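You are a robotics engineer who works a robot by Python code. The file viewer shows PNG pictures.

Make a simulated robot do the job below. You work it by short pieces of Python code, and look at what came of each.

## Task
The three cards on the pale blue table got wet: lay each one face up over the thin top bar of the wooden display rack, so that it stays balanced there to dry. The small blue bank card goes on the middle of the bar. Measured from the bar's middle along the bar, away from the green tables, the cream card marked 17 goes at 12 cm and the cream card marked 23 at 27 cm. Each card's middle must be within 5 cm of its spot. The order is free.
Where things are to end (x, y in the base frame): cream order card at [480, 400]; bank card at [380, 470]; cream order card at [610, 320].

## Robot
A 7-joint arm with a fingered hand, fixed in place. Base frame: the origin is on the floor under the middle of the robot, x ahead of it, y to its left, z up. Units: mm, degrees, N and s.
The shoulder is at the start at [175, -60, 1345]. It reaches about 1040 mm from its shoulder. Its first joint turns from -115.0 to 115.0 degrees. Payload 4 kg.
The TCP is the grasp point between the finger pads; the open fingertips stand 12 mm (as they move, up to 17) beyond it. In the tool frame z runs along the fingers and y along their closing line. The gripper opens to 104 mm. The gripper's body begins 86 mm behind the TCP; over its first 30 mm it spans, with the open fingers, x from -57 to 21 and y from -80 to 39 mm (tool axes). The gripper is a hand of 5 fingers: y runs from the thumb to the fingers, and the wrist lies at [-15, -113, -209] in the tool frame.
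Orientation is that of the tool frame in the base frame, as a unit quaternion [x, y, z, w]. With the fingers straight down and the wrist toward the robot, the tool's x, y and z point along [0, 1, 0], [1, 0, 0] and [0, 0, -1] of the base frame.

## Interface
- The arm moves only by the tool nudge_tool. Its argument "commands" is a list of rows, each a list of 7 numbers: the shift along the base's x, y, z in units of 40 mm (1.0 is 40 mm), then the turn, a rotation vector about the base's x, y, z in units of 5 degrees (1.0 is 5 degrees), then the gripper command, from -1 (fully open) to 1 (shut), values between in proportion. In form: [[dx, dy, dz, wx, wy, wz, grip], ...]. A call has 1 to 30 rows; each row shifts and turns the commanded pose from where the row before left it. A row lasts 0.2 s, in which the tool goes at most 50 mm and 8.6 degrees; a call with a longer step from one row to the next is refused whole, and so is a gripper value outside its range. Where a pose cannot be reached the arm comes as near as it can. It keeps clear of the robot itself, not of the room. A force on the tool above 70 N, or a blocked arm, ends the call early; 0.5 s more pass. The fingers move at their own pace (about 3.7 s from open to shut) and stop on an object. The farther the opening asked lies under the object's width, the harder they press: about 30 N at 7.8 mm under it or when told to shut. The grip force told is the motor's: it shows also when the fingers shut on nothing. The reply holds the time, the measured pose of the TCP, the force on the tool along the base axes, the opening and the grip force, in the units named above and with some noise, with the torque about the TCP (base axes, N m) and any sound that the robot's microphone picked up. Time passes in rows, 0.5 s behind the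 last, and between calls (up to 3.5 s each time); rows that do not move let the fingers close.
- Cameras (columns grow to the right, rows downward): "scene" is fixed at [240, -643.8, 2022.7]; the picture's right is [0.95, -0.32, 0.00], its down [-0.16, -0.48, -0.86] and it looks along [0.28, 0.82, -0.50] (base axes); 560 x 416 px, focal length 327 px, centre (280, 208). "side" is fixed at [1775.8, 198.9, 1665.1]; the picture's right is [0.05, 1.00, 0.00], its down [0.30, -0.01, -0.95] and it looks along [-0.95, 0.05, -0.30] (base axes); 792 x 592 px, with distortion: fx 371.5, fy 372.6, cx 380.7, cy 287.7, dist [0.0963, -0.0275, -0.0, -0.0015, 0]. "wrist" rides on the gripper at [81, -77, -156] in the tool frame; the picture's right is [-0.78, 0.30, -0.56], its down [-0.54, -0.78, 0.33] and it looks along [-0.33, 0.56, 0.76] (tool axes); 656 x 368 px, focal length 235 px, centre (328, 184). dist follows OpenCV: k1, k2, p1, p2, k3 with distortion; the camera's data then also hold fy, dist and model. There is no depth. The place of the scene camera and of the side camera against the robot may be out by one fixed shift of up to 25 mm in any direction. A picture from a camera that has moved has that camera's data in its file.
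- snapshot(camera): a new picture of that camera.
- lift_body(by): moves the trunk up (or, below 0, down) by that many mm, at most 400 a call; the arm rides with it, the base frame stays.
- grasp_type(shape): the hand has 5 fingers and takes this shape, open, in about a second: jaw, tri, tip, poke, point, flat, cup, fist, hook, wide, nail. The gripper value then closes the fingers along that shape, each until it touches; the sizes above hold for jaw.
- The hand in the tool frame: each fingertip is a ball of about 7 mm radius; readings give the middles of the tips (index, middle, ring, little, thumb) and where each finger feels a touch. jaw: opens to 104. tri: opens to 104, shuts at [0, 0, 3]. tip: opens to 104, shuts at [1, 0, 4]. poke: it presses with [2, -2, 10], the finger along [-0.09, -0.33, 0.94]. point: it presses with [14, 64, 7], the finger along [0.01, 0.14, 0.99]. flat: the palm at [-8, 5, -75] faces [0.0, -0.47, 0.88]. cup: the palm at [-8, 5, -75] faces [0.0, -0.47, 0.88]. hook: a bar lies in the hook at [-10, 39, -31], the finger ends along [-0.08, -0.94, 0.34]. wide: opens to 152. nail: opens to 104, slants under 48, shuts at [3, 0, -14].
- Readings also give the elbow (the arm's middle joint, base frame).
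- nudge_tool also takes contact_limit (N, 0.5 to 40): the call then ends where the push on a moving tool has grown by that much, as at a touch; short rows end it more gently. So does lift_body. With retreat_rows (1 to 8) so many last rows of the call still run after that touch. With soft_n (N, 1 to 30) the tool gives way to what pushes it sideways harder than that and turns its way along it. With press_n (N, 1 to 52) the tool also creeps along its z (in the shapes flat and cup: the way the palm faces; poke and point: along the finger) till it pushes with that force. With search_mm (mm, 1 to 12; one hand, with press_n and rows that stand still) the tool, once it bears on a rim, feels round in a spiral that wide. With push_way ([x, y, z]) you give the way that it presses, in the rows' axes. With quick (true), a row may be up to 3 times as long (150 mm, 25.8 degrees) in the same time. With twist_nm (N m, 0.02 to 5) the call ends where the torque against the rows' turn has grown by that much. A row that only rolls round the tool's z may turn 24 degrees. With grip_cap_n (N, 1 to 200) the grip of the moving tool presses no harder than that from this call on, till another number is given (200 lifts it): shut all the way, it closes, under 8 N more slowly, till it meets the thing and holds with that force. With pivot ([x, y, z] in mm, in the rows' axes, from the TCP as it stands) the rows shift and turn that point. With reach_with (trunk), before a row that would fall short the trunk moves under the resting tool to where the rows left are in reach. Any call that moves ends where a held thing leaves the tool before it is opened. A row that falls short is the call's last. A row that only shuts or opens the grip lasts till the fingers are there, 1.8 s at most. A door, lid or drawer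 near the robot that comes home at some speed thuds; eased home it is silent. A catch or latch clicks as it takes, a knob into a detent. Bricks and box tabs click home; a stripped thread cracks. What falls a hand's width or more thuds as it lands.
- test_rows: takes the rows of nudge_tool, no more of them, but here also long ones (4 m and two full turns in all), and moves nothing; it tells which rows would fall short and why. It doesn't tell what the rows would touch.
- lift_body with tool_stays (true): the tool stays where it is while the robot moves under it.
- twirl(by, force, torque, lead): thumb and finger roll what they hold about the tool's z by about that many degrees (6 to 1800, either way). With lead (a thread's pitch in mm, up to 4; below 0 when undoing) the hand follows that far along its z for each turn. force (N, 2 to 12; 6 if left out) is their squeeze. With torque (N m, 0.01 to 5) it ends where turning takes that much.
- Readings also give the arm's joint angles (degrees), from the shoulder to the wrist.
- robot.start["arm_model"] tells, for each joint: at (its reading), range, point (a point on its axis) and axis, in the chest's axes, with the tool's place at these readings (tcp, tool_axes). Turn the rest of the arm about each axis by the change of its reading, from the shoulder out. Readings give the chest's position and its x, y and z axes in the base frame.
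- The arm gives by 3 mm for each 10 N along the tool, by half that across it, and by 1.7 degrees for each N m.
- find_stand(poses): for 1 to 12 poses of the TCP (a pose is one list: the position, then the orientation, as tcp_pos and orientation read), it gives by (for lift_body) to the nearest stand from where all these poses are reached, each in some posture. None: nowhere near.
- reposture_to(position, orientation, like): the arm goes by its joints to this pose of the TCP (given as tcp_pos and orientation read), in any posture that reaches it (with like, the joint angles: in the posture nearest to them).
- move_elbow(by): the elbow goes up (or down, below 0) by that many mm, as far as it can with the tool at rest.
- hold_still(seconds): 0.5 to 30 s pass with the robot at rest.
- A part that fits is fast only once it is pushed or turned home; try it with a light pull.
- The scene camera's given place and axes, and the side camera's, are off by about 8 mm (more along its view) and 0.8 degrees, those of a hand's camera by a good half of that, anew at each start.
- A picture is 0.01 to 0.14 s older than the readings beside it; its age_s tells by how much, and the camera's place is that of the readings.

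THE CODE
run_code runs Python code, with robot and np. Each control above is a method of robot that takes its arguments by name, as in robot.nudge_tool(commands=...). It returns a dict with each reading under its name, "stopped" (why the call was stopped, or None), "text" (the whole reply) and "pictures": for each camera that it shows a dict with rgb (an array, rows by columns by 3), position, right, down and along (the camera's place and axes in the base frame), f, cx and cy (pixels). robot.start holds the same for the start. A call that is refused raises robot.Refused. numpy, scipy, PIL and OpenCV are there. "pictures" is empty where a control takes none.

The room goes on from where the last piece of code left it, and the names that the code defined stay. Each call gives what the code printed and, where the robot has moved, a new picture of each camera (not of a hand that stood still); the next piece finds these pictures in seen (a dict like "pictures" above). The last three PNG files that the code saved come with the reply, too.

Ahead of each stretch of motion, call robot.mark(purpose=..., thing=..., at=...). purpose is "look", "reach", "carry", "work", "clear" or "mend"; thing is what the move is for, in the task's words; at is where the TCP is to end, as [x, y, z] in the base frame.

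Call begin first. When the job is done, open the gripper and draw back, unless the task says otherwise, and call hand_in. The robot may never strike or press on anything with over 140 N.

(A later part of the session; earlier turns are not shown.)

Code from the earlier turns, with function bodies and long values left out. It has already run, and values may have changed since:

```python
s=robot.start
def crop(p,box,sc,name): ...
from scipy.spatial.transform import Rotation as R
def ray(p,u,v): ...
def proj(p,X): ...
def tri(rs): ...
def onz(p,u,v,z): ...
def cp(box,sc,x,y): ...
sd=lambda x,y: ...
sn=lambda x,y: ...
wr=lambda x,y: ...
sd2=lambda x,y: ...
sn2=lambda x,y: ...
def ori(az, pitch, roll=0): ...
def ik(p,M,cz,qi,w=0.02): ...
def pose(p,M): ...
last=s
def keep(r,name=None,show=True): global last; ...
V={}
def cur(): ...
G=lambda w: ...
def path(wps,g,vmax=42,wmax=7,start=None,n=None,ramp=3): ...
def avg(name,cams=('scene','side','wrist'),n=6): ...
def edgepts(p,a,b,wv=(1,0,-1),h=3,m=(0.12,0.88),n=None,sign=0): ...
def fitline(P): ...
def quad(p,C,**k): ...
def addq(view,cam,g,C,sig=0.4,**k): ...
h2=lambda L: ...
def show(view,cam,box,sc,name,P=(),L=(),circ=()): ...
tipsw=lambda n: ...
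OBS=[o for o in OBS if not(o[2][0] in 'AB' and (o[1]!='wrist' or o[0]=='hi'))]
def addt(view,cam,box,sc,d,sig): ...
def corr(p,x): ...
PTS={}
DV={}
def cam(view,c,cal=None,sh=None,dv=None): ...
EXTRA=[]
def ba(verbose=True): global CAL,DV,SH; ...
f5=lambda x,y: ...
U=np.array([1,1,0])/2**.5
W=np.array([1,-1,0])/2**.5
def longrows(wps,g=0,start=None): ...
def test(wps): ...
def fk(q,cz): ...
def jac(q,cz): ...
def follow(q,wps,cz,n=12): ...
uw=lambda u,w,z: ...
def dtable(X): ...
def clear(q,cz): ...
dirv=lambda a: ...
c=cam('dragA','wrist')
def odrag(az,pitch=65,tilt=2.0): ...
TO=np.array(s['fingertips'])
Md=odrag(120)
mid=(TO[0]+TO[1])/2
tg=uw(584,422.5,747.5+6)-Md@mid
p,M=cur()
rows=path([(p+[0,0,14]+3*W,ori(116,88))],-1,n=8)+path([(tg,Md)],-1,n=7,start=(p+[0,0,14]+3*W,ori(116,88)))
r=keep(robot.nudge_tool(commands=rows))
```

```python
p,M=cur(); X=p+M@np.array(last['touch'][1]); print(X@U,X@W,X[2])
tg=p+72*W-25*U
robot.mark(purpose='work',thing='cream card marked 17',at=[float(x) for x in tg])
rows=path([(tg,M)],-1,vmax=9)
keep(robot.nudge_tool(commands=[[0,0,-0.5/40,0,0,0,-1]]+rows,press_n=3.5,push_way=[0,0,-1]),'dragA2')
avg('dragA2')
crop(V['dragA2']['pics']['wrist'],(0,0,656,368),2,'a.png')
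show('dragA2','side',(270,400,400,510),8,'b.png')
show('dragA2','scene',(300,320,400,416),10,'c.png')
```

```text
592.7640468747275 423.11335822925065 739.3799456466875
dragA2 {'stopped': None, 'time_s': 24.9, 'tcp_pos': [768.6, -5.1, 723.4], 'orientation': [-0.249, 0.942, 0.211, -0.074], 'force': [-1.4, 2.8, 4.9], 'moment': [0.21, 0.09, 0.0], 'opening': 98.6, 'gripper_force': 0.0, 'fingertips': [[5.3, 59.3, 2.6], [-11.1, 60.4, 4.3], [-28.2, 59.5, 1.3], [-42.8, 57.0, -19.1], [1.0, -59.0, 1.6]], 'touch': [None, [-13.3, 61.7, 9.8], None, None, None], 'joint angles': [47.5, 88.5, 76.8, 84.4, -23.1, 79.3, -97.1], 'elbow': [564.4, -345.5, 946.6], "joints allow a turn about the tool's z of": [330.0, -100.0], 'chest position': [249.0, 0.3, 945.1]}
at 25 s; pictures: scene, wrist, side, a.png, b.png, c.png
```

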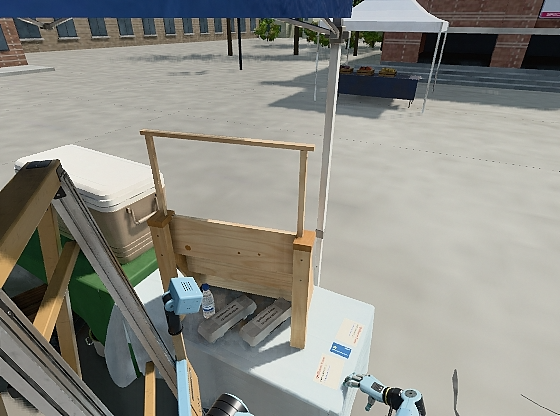

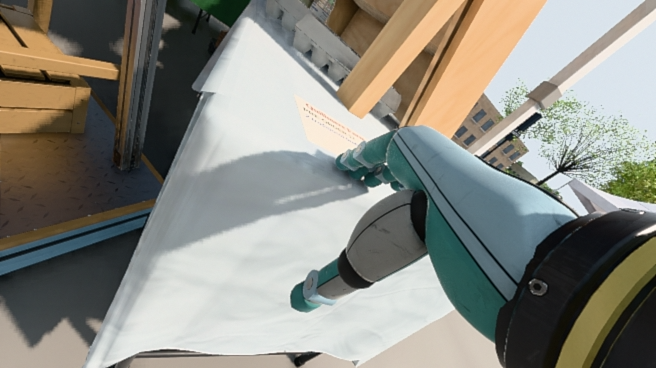

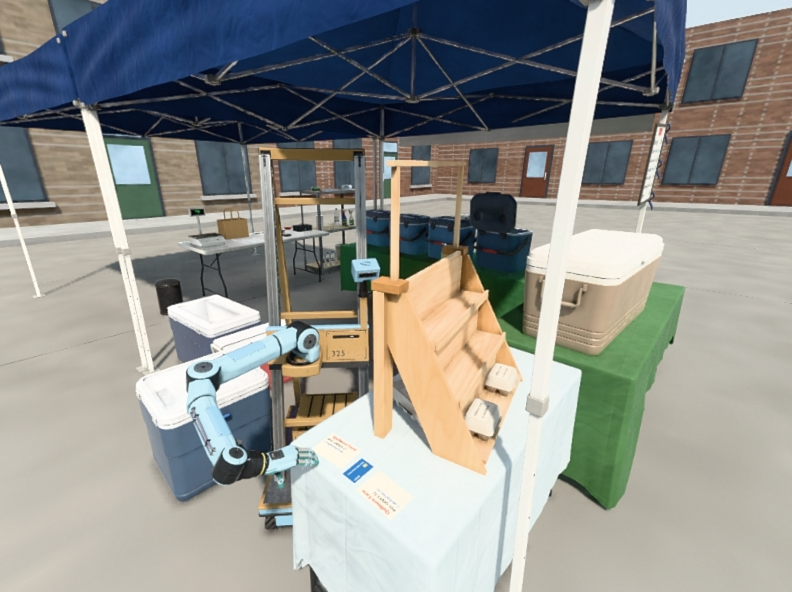

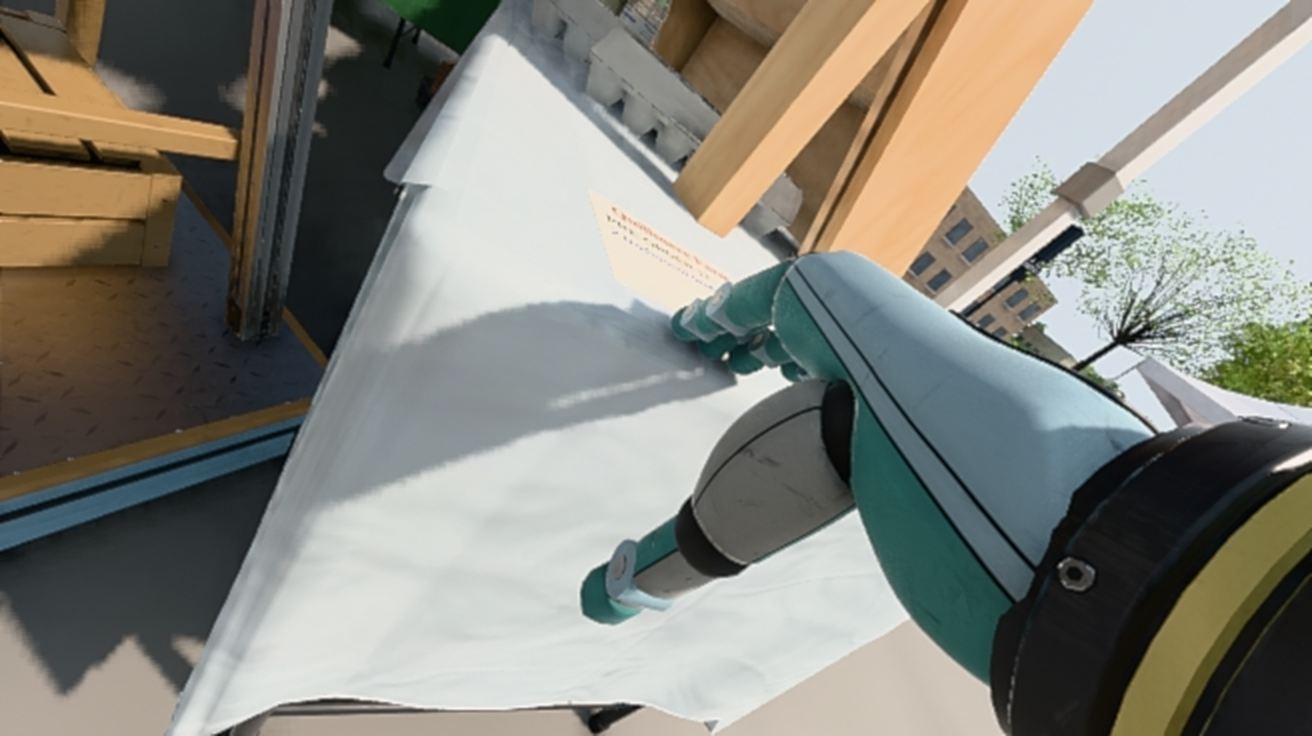

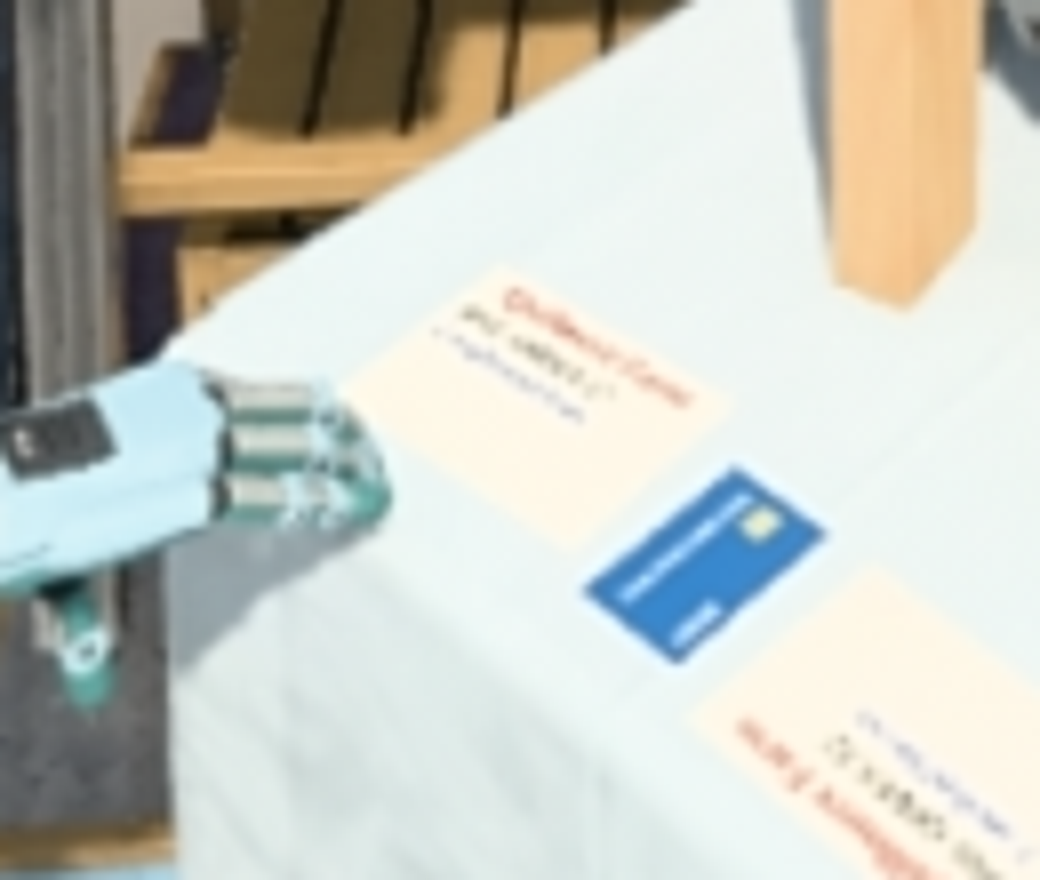

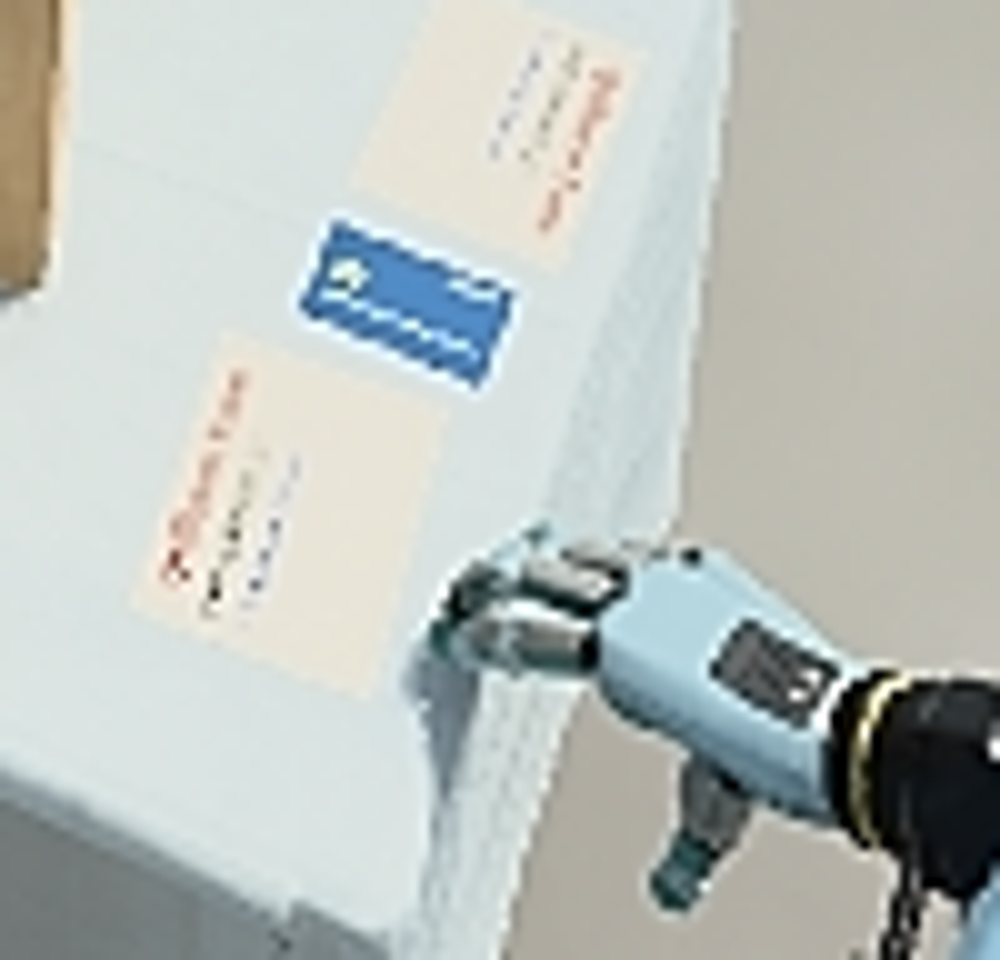

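```python
def toolray(v,uv):
    o,d=ray(cam(v,'wrist'),*uv); M=V[v]['M']; return M.T@(o-V[v]['p']),M.T@d
for v,uv in (('onA',cp((290,150),7,205,750)),('start',cp((275,135),5,178,725))):
    o,d=toolray(v,uv)
    for x in (8,10,12,14): print(v,o+d*(x-o[0])/d[0])
show('hi','scene',(320,240,400,310),12,'a.png')
show('dragA','side',(295,435,345,470),20,'b.png')
show('start','wrist',(280,255,350,320),14,'c.png')
```

```text
onA [  8.  -35.  -15.4]
onA [ 10.  -36.3 -19.2]
onA [ 12.  -37.6 -23. ]
onA [ 14.  -38.8 -26.8]
start [  8.  -51.5 -16.2]
start [ 10.  -52.4 -20. ]
start [ 12.  -53.2 -23.9]
start [ 14.  -54.1 -27.8]
at 25 s; pictures: a.png, b.png, c.png
```

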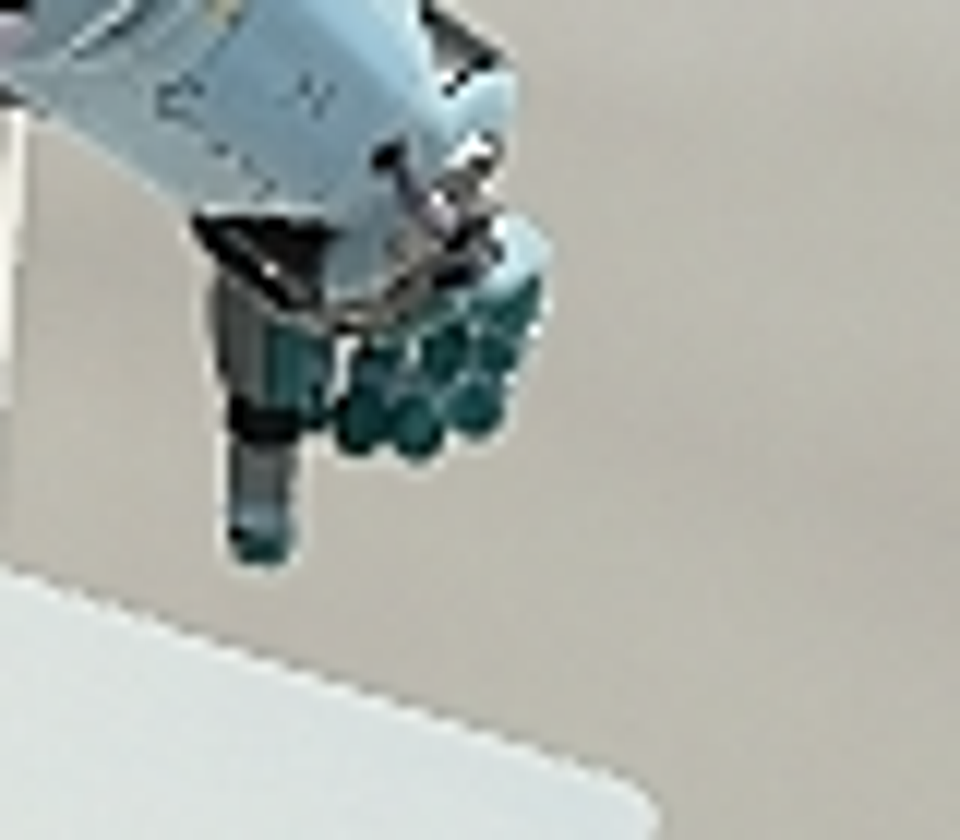

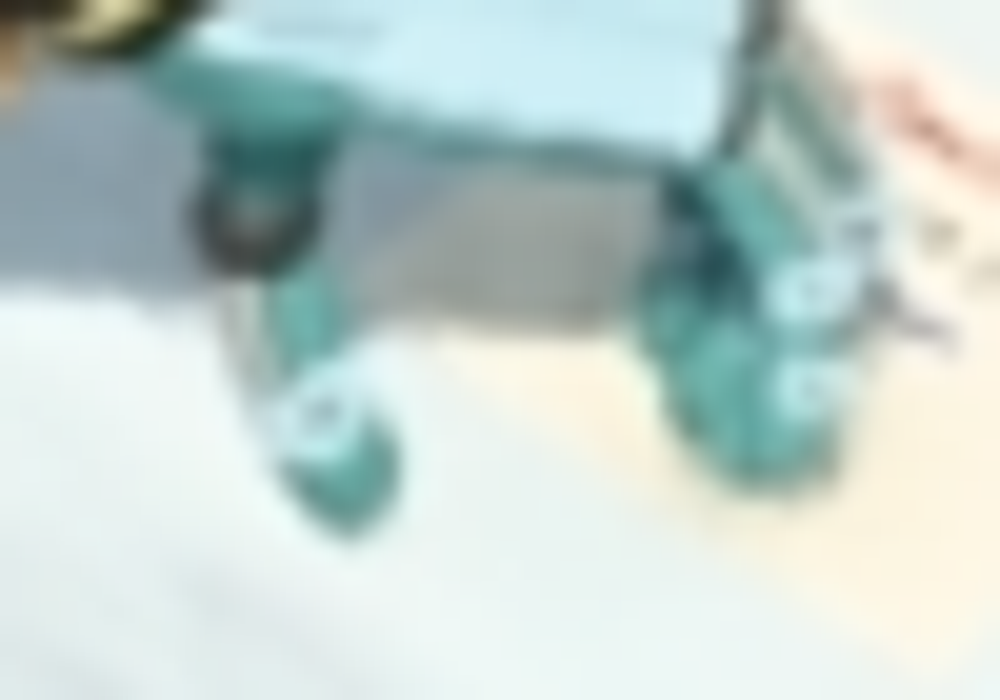

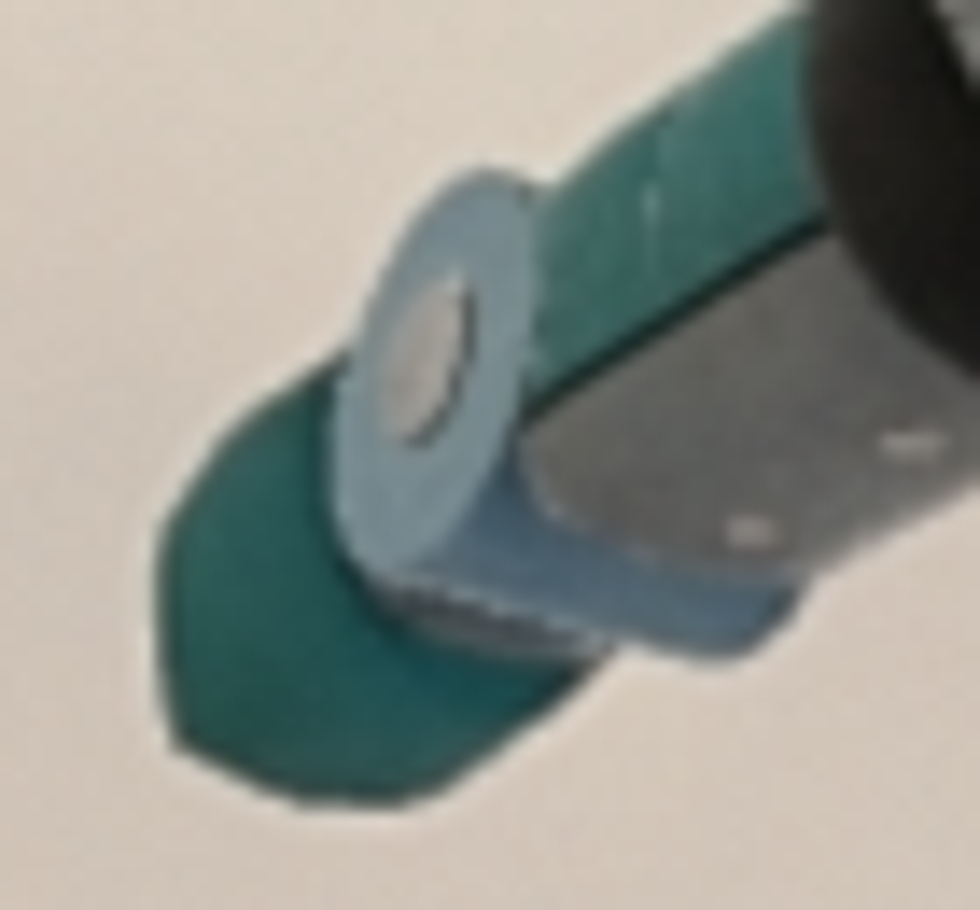

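```python
ZC=739.5
NI=np.array([10.2,20.8,12.0])
Mh=odrag(135,105,-8)
tg=uw(580.3,357.5,ZC+5)-Mh@NI
print(tg,(np.array([[-11,21,4.1],[0,-22,3.2],[6.4,21,4.4]])-NI)@Mh.T)
p,M=cur()
rows=path([(uw(548,525,768),odrag(123,84,0)),(tg+[0,0,24]+22*W,Mh),(tg,Mh)],G(28),n=18)
print(robot.test_rows(commands=rows)['text'])
robot.mark(purpose='mend',thing='cream card marked 17',at=[float(x) for x in tg-[0,0,5]])
r=keep(robot.nudge_tool(commands=rows))
if not r['stopped'] and 'touch' not in r:
    keep(robot.nudge_tool(commands=[[0,0,-1.2/40,0,0,0,G(28)]]*9,contact_limit=2.5),'hookA')
    crop(V['hookA']['pics']['wrist'],(150,50,500,300),4,'a.png')
    p,M=cur()
    for t in last.get('touch',[]):
        if t: X=p+M@np.array(t); print(X@U,X@W,X[2])
```

```text
[680.6 151.  762.7] [[ 12.5  15.7  10.5]
 [ 32.8 -22.4  20.8]
 [  0.4   3.5   7.7]]
every row is in reach
fingertips at the last pose, as now bent (base frame): [[640.0, 189.0, 742.0], [651.0, 202.0, 744.0], [662.0, 214.0, 749.0], [669.0, 224.0, 771.0], [721.0, 109.0, 776.0]]
None {'stopped': None, 'time_s': 29.1, 'tcp_pos': [682.9, 152.2, 760.5], 'orientation': [-0.371, 0.916, -0.099, 0.114], 'force': [0.7, 0.6, 0.4], 'moment': [0.02, -0.02, -0.01], 'opening': 28.1, 'gripper_force': 0.1, 'fingertips': [[5.9, 21.5, 3.9], [-11.7, 21.4, 2.7], [-26.9, 22.4, 0.2], [-41.6, 23.4, -11.8], [0.3, -21.8, 3.0]], 'joint angles': [31.2, 59.3, 73.0, 116.7, -47.4, 47.1, -72.8], 'elbow': [587.3, -218.9, 1154.7], "joints allow a turn about the tool's z of": [360.0, -150.0], 'chest position': [249.1, 0.7, 945.2]}
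hookA {'stopped': "stopped in row 5: the force on the tool changed by as much as was asked; the commanded pose now lies on the row's line, as far along as the tool got", 'time_s': 30.6, 'tcp_pos': [682.2, 151.8, 757.5], 'orientation': [-0.37, 0.917, -0.099, 0.113], 'force': [0.4, -0.3, 1.2], 'moment': [0.0, 0.02, -0.01], 'opening': 28.5, 'gripper_force': 0.0, 'fingertips': [[5.9, 21.5, 3.9], [-11.7, 21.4, 2.7], [-26.9, 22.4, 0.2], [-41.6, 23.4, -11.8], [0.3, -21.8, 3.0]], 'touch': [[11.0, 22.1, 11.8], None, None, None, None], 'joint angles': [31.0, 59.4, 72.6, 116.8, -47.6, 46.7, -72.7], 'elbow': [584.7, -216.9, 1148.1], "joints allow a turn about the tool's z of": [360.0, -150.0], 'chest position': [249.1, 0.6, 945.2], 'stopped in row 5': "the force on the tool changed by as much as was asked; the commanded pose now lies on the row's line, as far along as the tool got"}
581.1416419725617 356.9109146634721 738.9006803557522
at 31 s; pictures: scene, wrist, side, a.png
```

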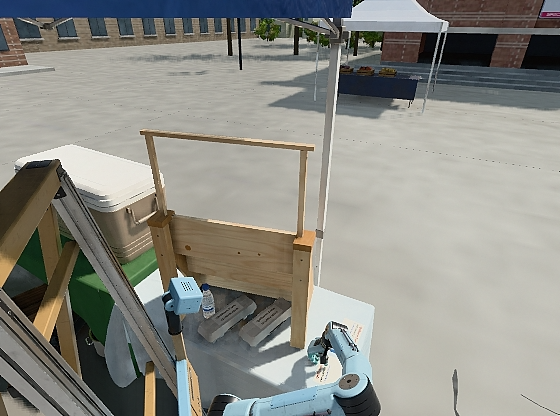

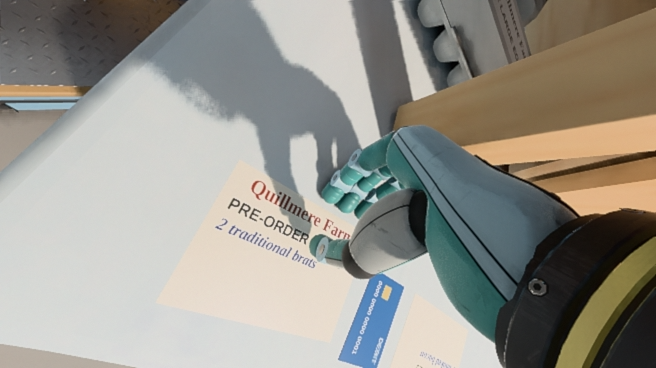

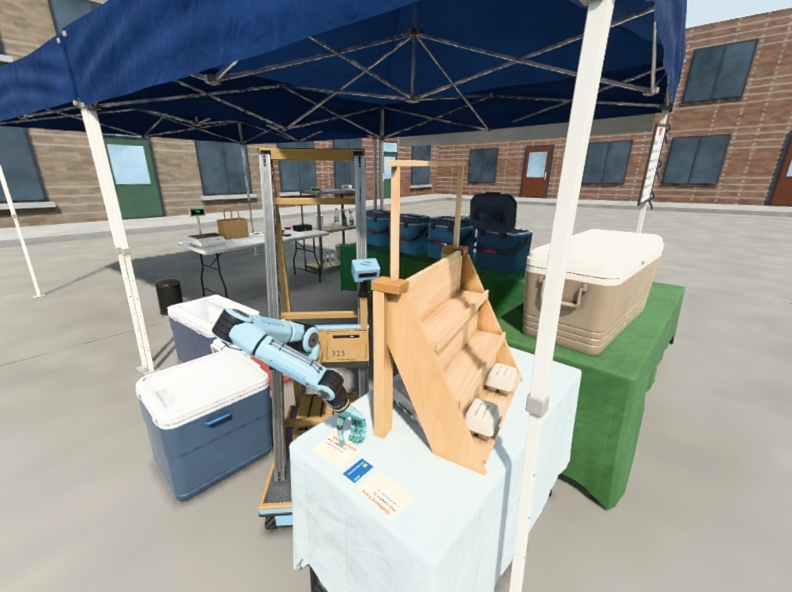

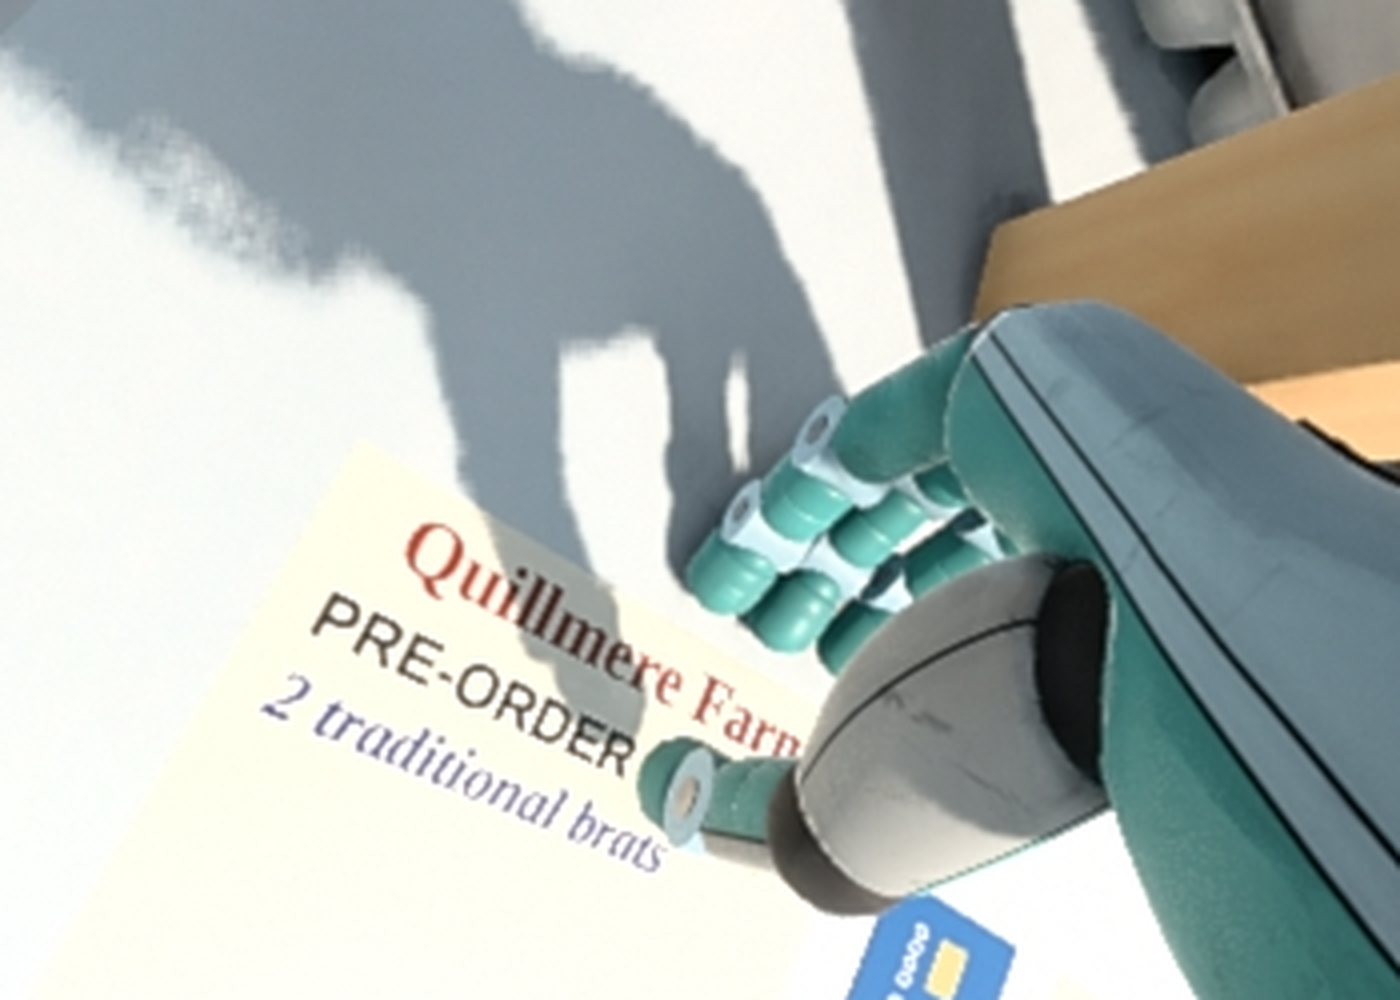

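```python
avg('hookA',('wrist',))
p,M=cur()
tg=p+36*(0.069*U+0.998*W)
robot.mark(purpose='work',thing='cream card marked 17',at=[float(x) for x in p+82*(0.069*U+0.998*W)])
rows=path([(tg,M)],G(28),vmax=3,ramp=2)
keep(robot.nudge_tool(commands=rows,press_n=2,push_way=[0,0,-1]),'pushA1')
avg('pushA1',('wrist',))
crop(V['hookA']['pics']['wrist'],(0,0,656,368),2,'a.png')
crop(V['pushA1']['pics']['wrist'],(0,0,656,368),2,'b.png')
```

```text
pushA1 {'stopped': None, 'time_s': 34.0, 'tcp_pos': [710.0, 129.5, 759.1], 'orientation': [-0.369, 0.917, -0.097, 0.113], 'force': [-0.8, 0.3, 4.2], 'moment': [0.05, 0.08, -0.02], 'opening': 27.6, 'gripper_force': 0.0, 'fingertips': [[5.9, 21.5, 3.9], [-11.7, 21.4, 2.7], [-26.9, 22.4, 0.2], [-41.6, 23.4, -11.8], [0.3, -21.8, 3.0]], 'touch': [[10.2, 22.0, 11.8], None, None, None, None], 'joint angles': [33.3, 61.1, 72.8, 113.4, -46.6, 50.0, -77.6], 'elbow': [583.2, -238.2, 1139.0], "joints allow a turn about the tool's z of": [360.0, -140.0], 'chest position': [248.9, 0.6, 945.2]}
at 34 s; pictures: scene, wrist, side, a.png, b.png
```

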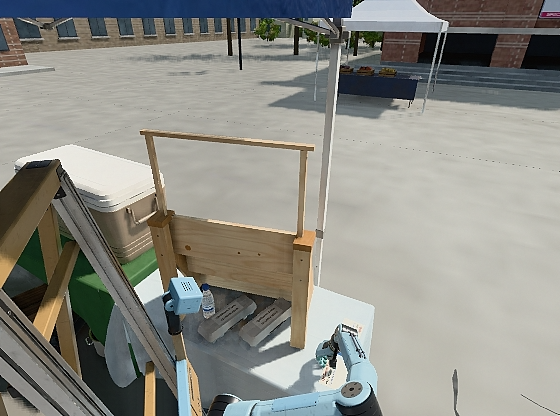

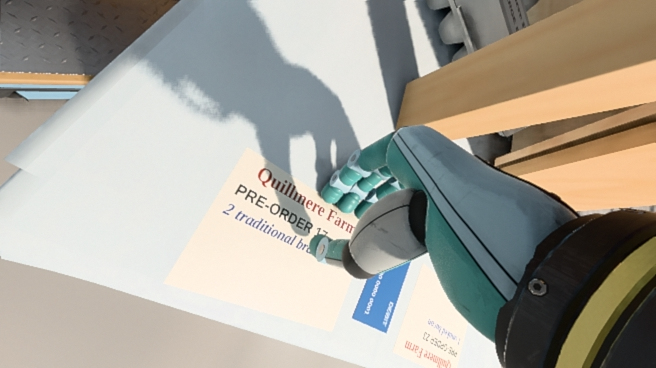

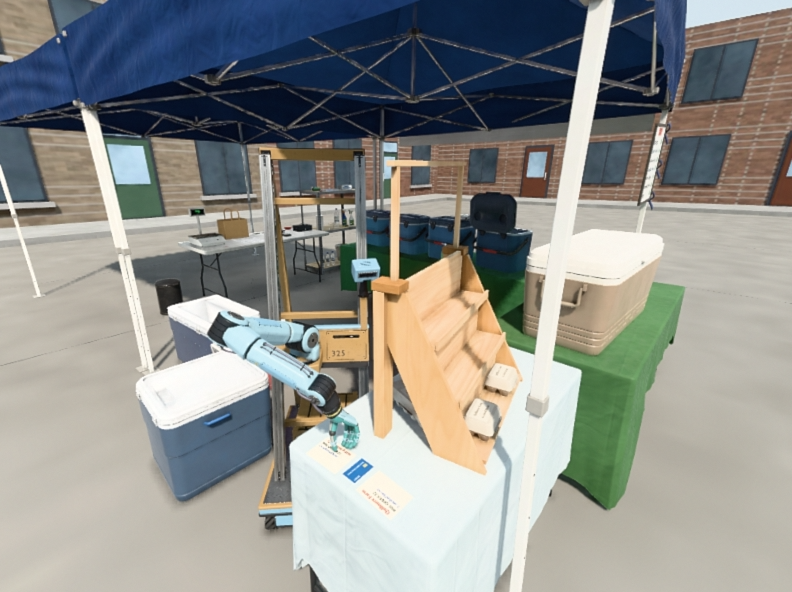

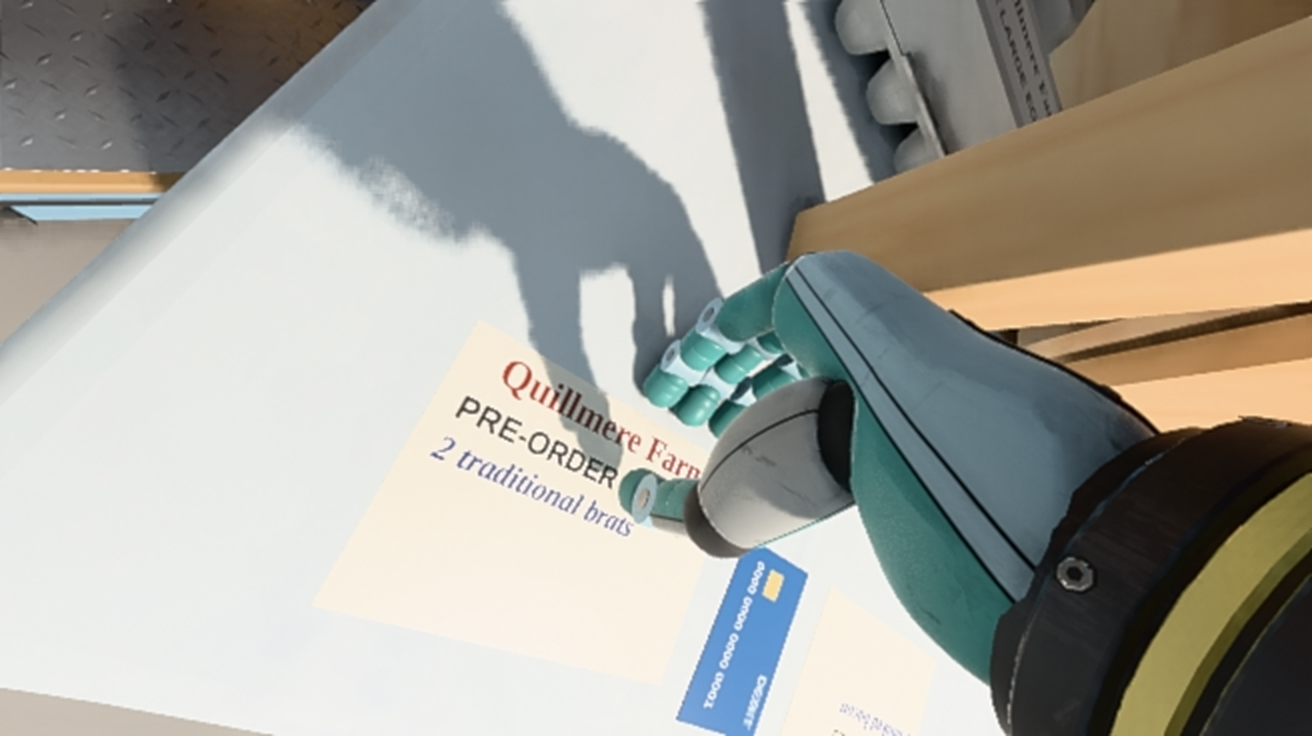

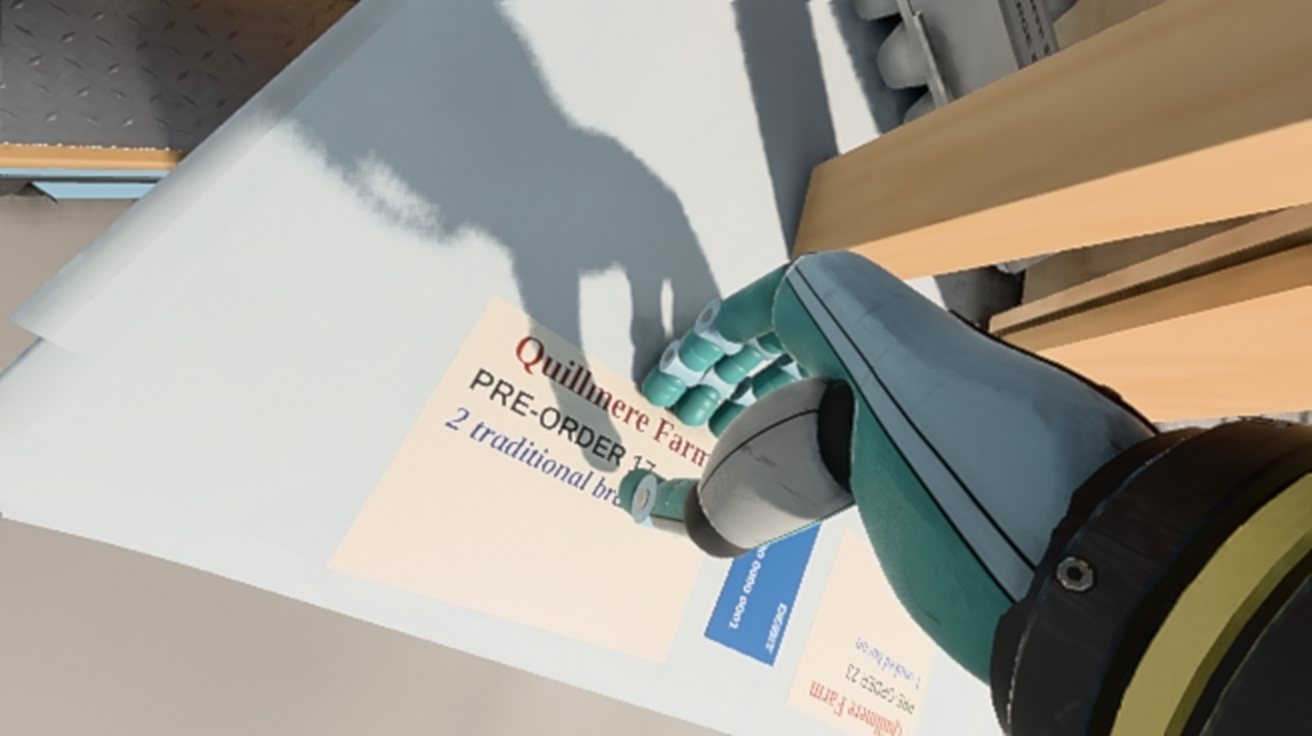

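```python
for k,uv in zip(['A1','A3','A4','b2','b4','B1'],h2([(477,320),(660,684),(313,604),(808,573),(677,719),(831,589)])): OBS.append(('hookA','wrist',k,*uv,0.7))
for k,uv in zip(['b3','b4','B1','B4'],h2([(773,666),(705,635),(843,531),(788,706)])): OBS.append(('pushA1','wrist',k,*uv,0.7))
for k,uv in zip(['A1','A4','leg1'],h2([(537,202),(524,415),(730,174)])): OBS.append(('dragA','wrist',k,*uv,0.7))
for k,uv in zip(['A1','A4'],h2([(554,218),(577,361)])): OBS.append(('onA2','wrist',k,*uv,0.7))
EXTRA[0]=lambda P,C:(np.mean([P['A'+i][2] for i in '1234'])-740.3)/0.5
sol=ba()
for g in 'bAB':
    cc=np.mean([PTS[g+i] for i in '1234'],0)
    print(g,cc,np.array([cc@U,cc@W]),np.array([np.linalg.norm(PTS[g+str(i+1)]-PTS[g+str((i+1)%4+1)]) for i in range(4)]),np.degrees(np.arctan2(*(PTS[g+'2']+PTS[g+'3']-PTS[g+'1']-PTS[g+'4'])[1::-1])))
print(DV)
ZT=740.3
c=cam('pushA1','wrist')
X=np.array([onz(c,*uv,ZT) for uv in h2([(493,295),(664,663),(328,566)])]); print(X@U,X@W)
E=edgepts(c,*h2([(20,520),(720,730)]),wv=(.3,.4,.3),n=6,m=(0,1)); X=np.array([onz(c,*e,ZT) for e in E]); print(X@U,X@W,c['position']@W)
for n in V:
    p=V[n]['pics']['wrist'];M=V[n]['M']; print(n,M.T@(p['position']-V[n]['p']))
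```

```text
rms 0.69 {'scene': [0.29, -0.33, 2.84, 0.56, 0.11, -0.23], 'side': [0.62, 0.65, 6.08, -0.71, 0.44, 0.16], 'wrist': [-1.5, 5.79, 2.73, -0.19, -0.38, 0.02]} [-7.7 10.5 -9.6]
[(('pushA1', 'wrist', 'B1'), 3.0), (('start', 'wrist', 4), 2.8), (('overA', 'side', 2), 3.3)]
b [799.2 191.9 740. ] [700.8 429.4] [53.  85.  53.7 84.7] 44.69594568782235
A [707.1 118.9 740.1] [584.  415.9] [139.7  99.5 139.8  99.3] 48.941639150737494
B [890.5 268.7 739.9] [819.7 439.7] [138.2  98.4 140.9  99. ] 42.71078183107652
{'dragA': array([-0.3, -0.2, -0.5,  0. , -0. , -0. ]), 'hi': array([-0.1, -0.1,  0.2,  0. ,  0. ,  0. ]), 'hookA': array([ 0.4, -0. , -0.1, -0. ,  0. ,  0. ]), 'onA': array([-0.4,  0.1, -0.3,  0. ,  0. , -0. ]), 'onA2': array([ 0.3,  0.7,  0.2, -0. ,  0. , -0. ]), 'overA': array([ 0.2, -1.2,  0.6,  0. , -0. , -0. ]), 'pushA1': array([ 0.8, -0.1, -0.4,  0. ,  0. , -0. ]), 'start': array([-1.3,  0.9,  0.4, -0. , -0. , -0. ])}
[511.5 656.5 517.1] [395.9 488.  495.1]
[454.8 481.8 516.3 561.  620.9 705.3] [507.2 505.8 505.8 506.  506.2 506.6] 448.755317785718
start [  80.   -77.5 -157.1]
hi [  81.3  -78.8 -156.2]
overA [  79.6  -80.9 -154.8]
nearA [  80.6  -76.5 -155.3]
onA [  81.6  -77.  -155.3]
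dragA [  80.6  -77.4 -155.3]
onA2 [  81.8  -79.5 -157.9]
dragA2 [  79.5  -77.7 -155.7]
hookA [  80.7  -78.4 -156.9]
pushA1 [  83.   -78.1 -156.2]
at 34 s; pictures: none, as the robot has not moved
```

```python
p,M=cur()
rows=path([(p+47*W,M)],G(28),vmax=4,ramp=2)
keep(robot.nudge_tool(commands=rows,press_n=2,push_way=[0,0,-1]),'pushA2')
avg('pushA2',('wrist',))
crop(V['pushA2']['pics']['wrist'],(0,0,656,368),2,'b.png')
```

```text
pushA2 {'stopped': None, 'time_s': 37.1, 'tcp_pos': [742.8, 94.5, 759.1], 'orientation': [-0.37, 0.917, -0.098, 0.114], 'force': [-0.6, 0.9, 0.4], 'moment': [0.0, 0.02, 0.01], 'opening': 29.0, 'gripper_force': 0.1, 'fingertips': [[5.9, 21.5, 3.9], [-11.7, 21.4, 2.7], [-26.9, 22.4, 0.2], [-41.6, 23.4, -11.8], [0.3, -21.8, 3.0]], 'touch': [[10.0, 21.1, 12.0], None, None, None, None], 'joint angles': [35.9, 62.9, 72.6, 108.8, -45.7, 54.0, -83.6], 'elbow': [583.1, -253.4, 1130.1], "joints allow a turn about the tool's z of": [360.0, -130.0], 'chest position': [249.0, 0.6, 945.2]}
at 37 s; pictures: scene, wrist, side, b.png
```

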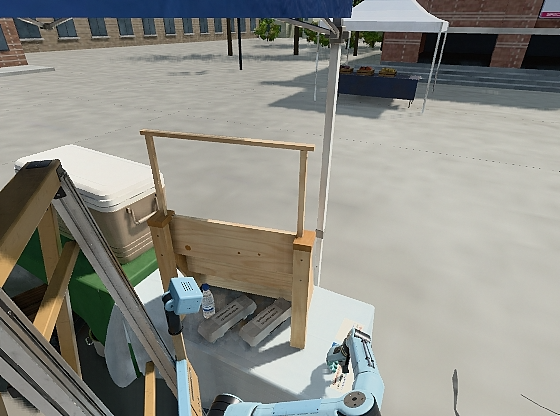

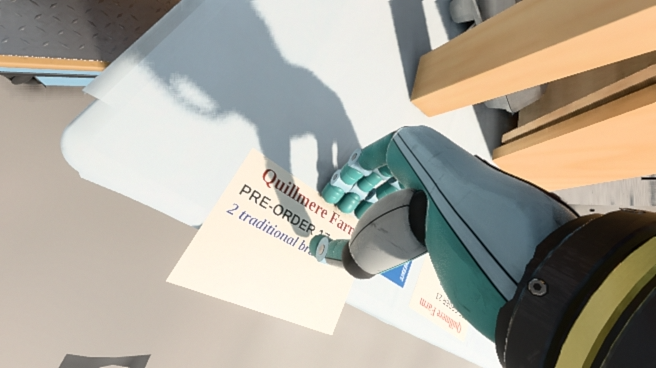

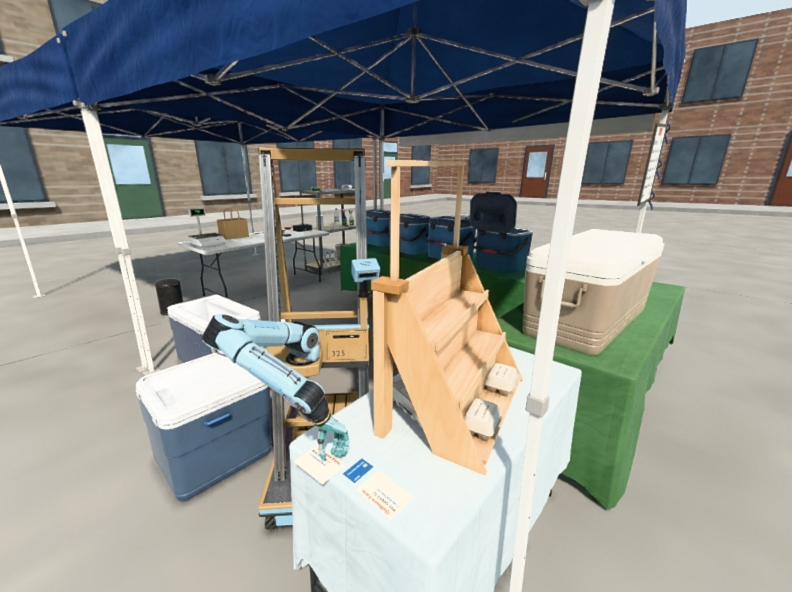

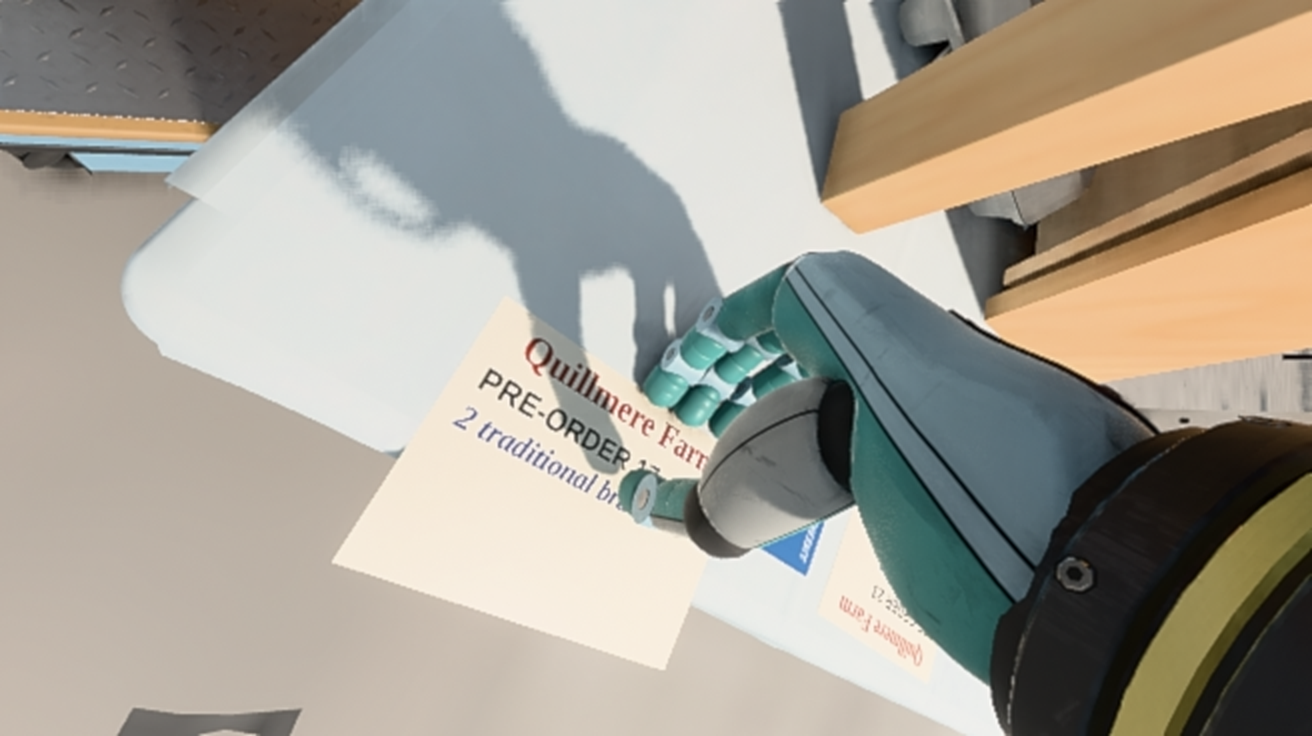

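```python
c=cam('pushA2','wrist')
XA=np.array([onz(c,*uv,ZT) for uv in h2([(504,296),(665,670),(331,561)])]); print(XA@U,XA@W)
cA2=(XA[0]+XA[1])/2; print(cA2@U,cA2@W)
p,M=cur()
Mp=ori(120,-5)
uA=cA2@U+1
wps=[(p-4*W+[0,0,8],M),(p+10*W+[0,0,28],odrag(132,95,-6)),(uw(uA-2,545,792),ori(124,58)),(uw(uA-9,568,760),ori(120,18)),(uw(uA-8,560,741),Mp)]
rows=path(wps,G(28),vmax=22,wmax=7.5)
print(len(rows),robot.test_rows(commands=rows)['text'])
for q in follow(last['joint angles'],wps,945,6): print(q,clear(q,945))
robot.mark(purpose='reach',thing='cream card marked 17',at=[float(x) for x in uw(uA,527,741)])
keep(robot.nudge_tool(commands=rows),'preA')
avg('preA')
crop(V['preA']['pics']['wrist'],(0,0,656,368),2,'a.png')
show('preA','side',(250,410,380,520),8,'b.png')
```

```text
[512.9 655.  515.1] [442.  537.5 540.7]
583.9578210818862 489.7470583449348
18 every row is in reach
fingertips at the last pose, as now bent (base frame): [[798.0, 10.0, 762.0], [813.0, 18.0, 762.0], [829.0, 24.0, 762.0], [848.0, 21.0, 762.0], [802.0, 16.0, 719.0]]
[ 36.1  62.4  73.2 108.9 -45.2  54.5 -83.5] 195
[ 38.7  67.6  76.9 101.9 -36.7  62.8 -88.8] 209
[ 41.1  87.2  80.5  75.2 -15.6  87.6 -98. ] 232
[ 39.2 108.   85.3  57.8   3.8 102.8 -99.8] 228
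[ 35.6 119.   89.2  52.3  16.  108.7 -97.5] 184
preA {'stopped': None, 'time_s': 41.9, 'tcp_pos': [803.8, 11.8, 738.9], 'orientation': [-0.172, 0.653, 0.713, -0.189], 'force': [0.2, -0.4, -0.4], 'moment': [0.01, 0.02, -0.01], 'opening': 28.7, 'gripper_force': 0.0, 'fingertips': [[5.9, 21.5, 3.9], [-11.7, 21.4, 2.7], [-26.9, 22.4, 0.2], [-41.6, 23.4, -11.8], [0.3, -21.8, 3.0]], 'joint angles': [34.8, 111.3, 72.6, 53.3, 29.5, 111.2, -106.5], 'elbow': [591.0, -254.2, 778.5], "joints allow a turn about the tool's z of": [230.0, 0.0], 'chest position': [249.0, -1.0, 943.8]}
at 42 s; pictures: scene, wrist, side, a.png, b.png
```

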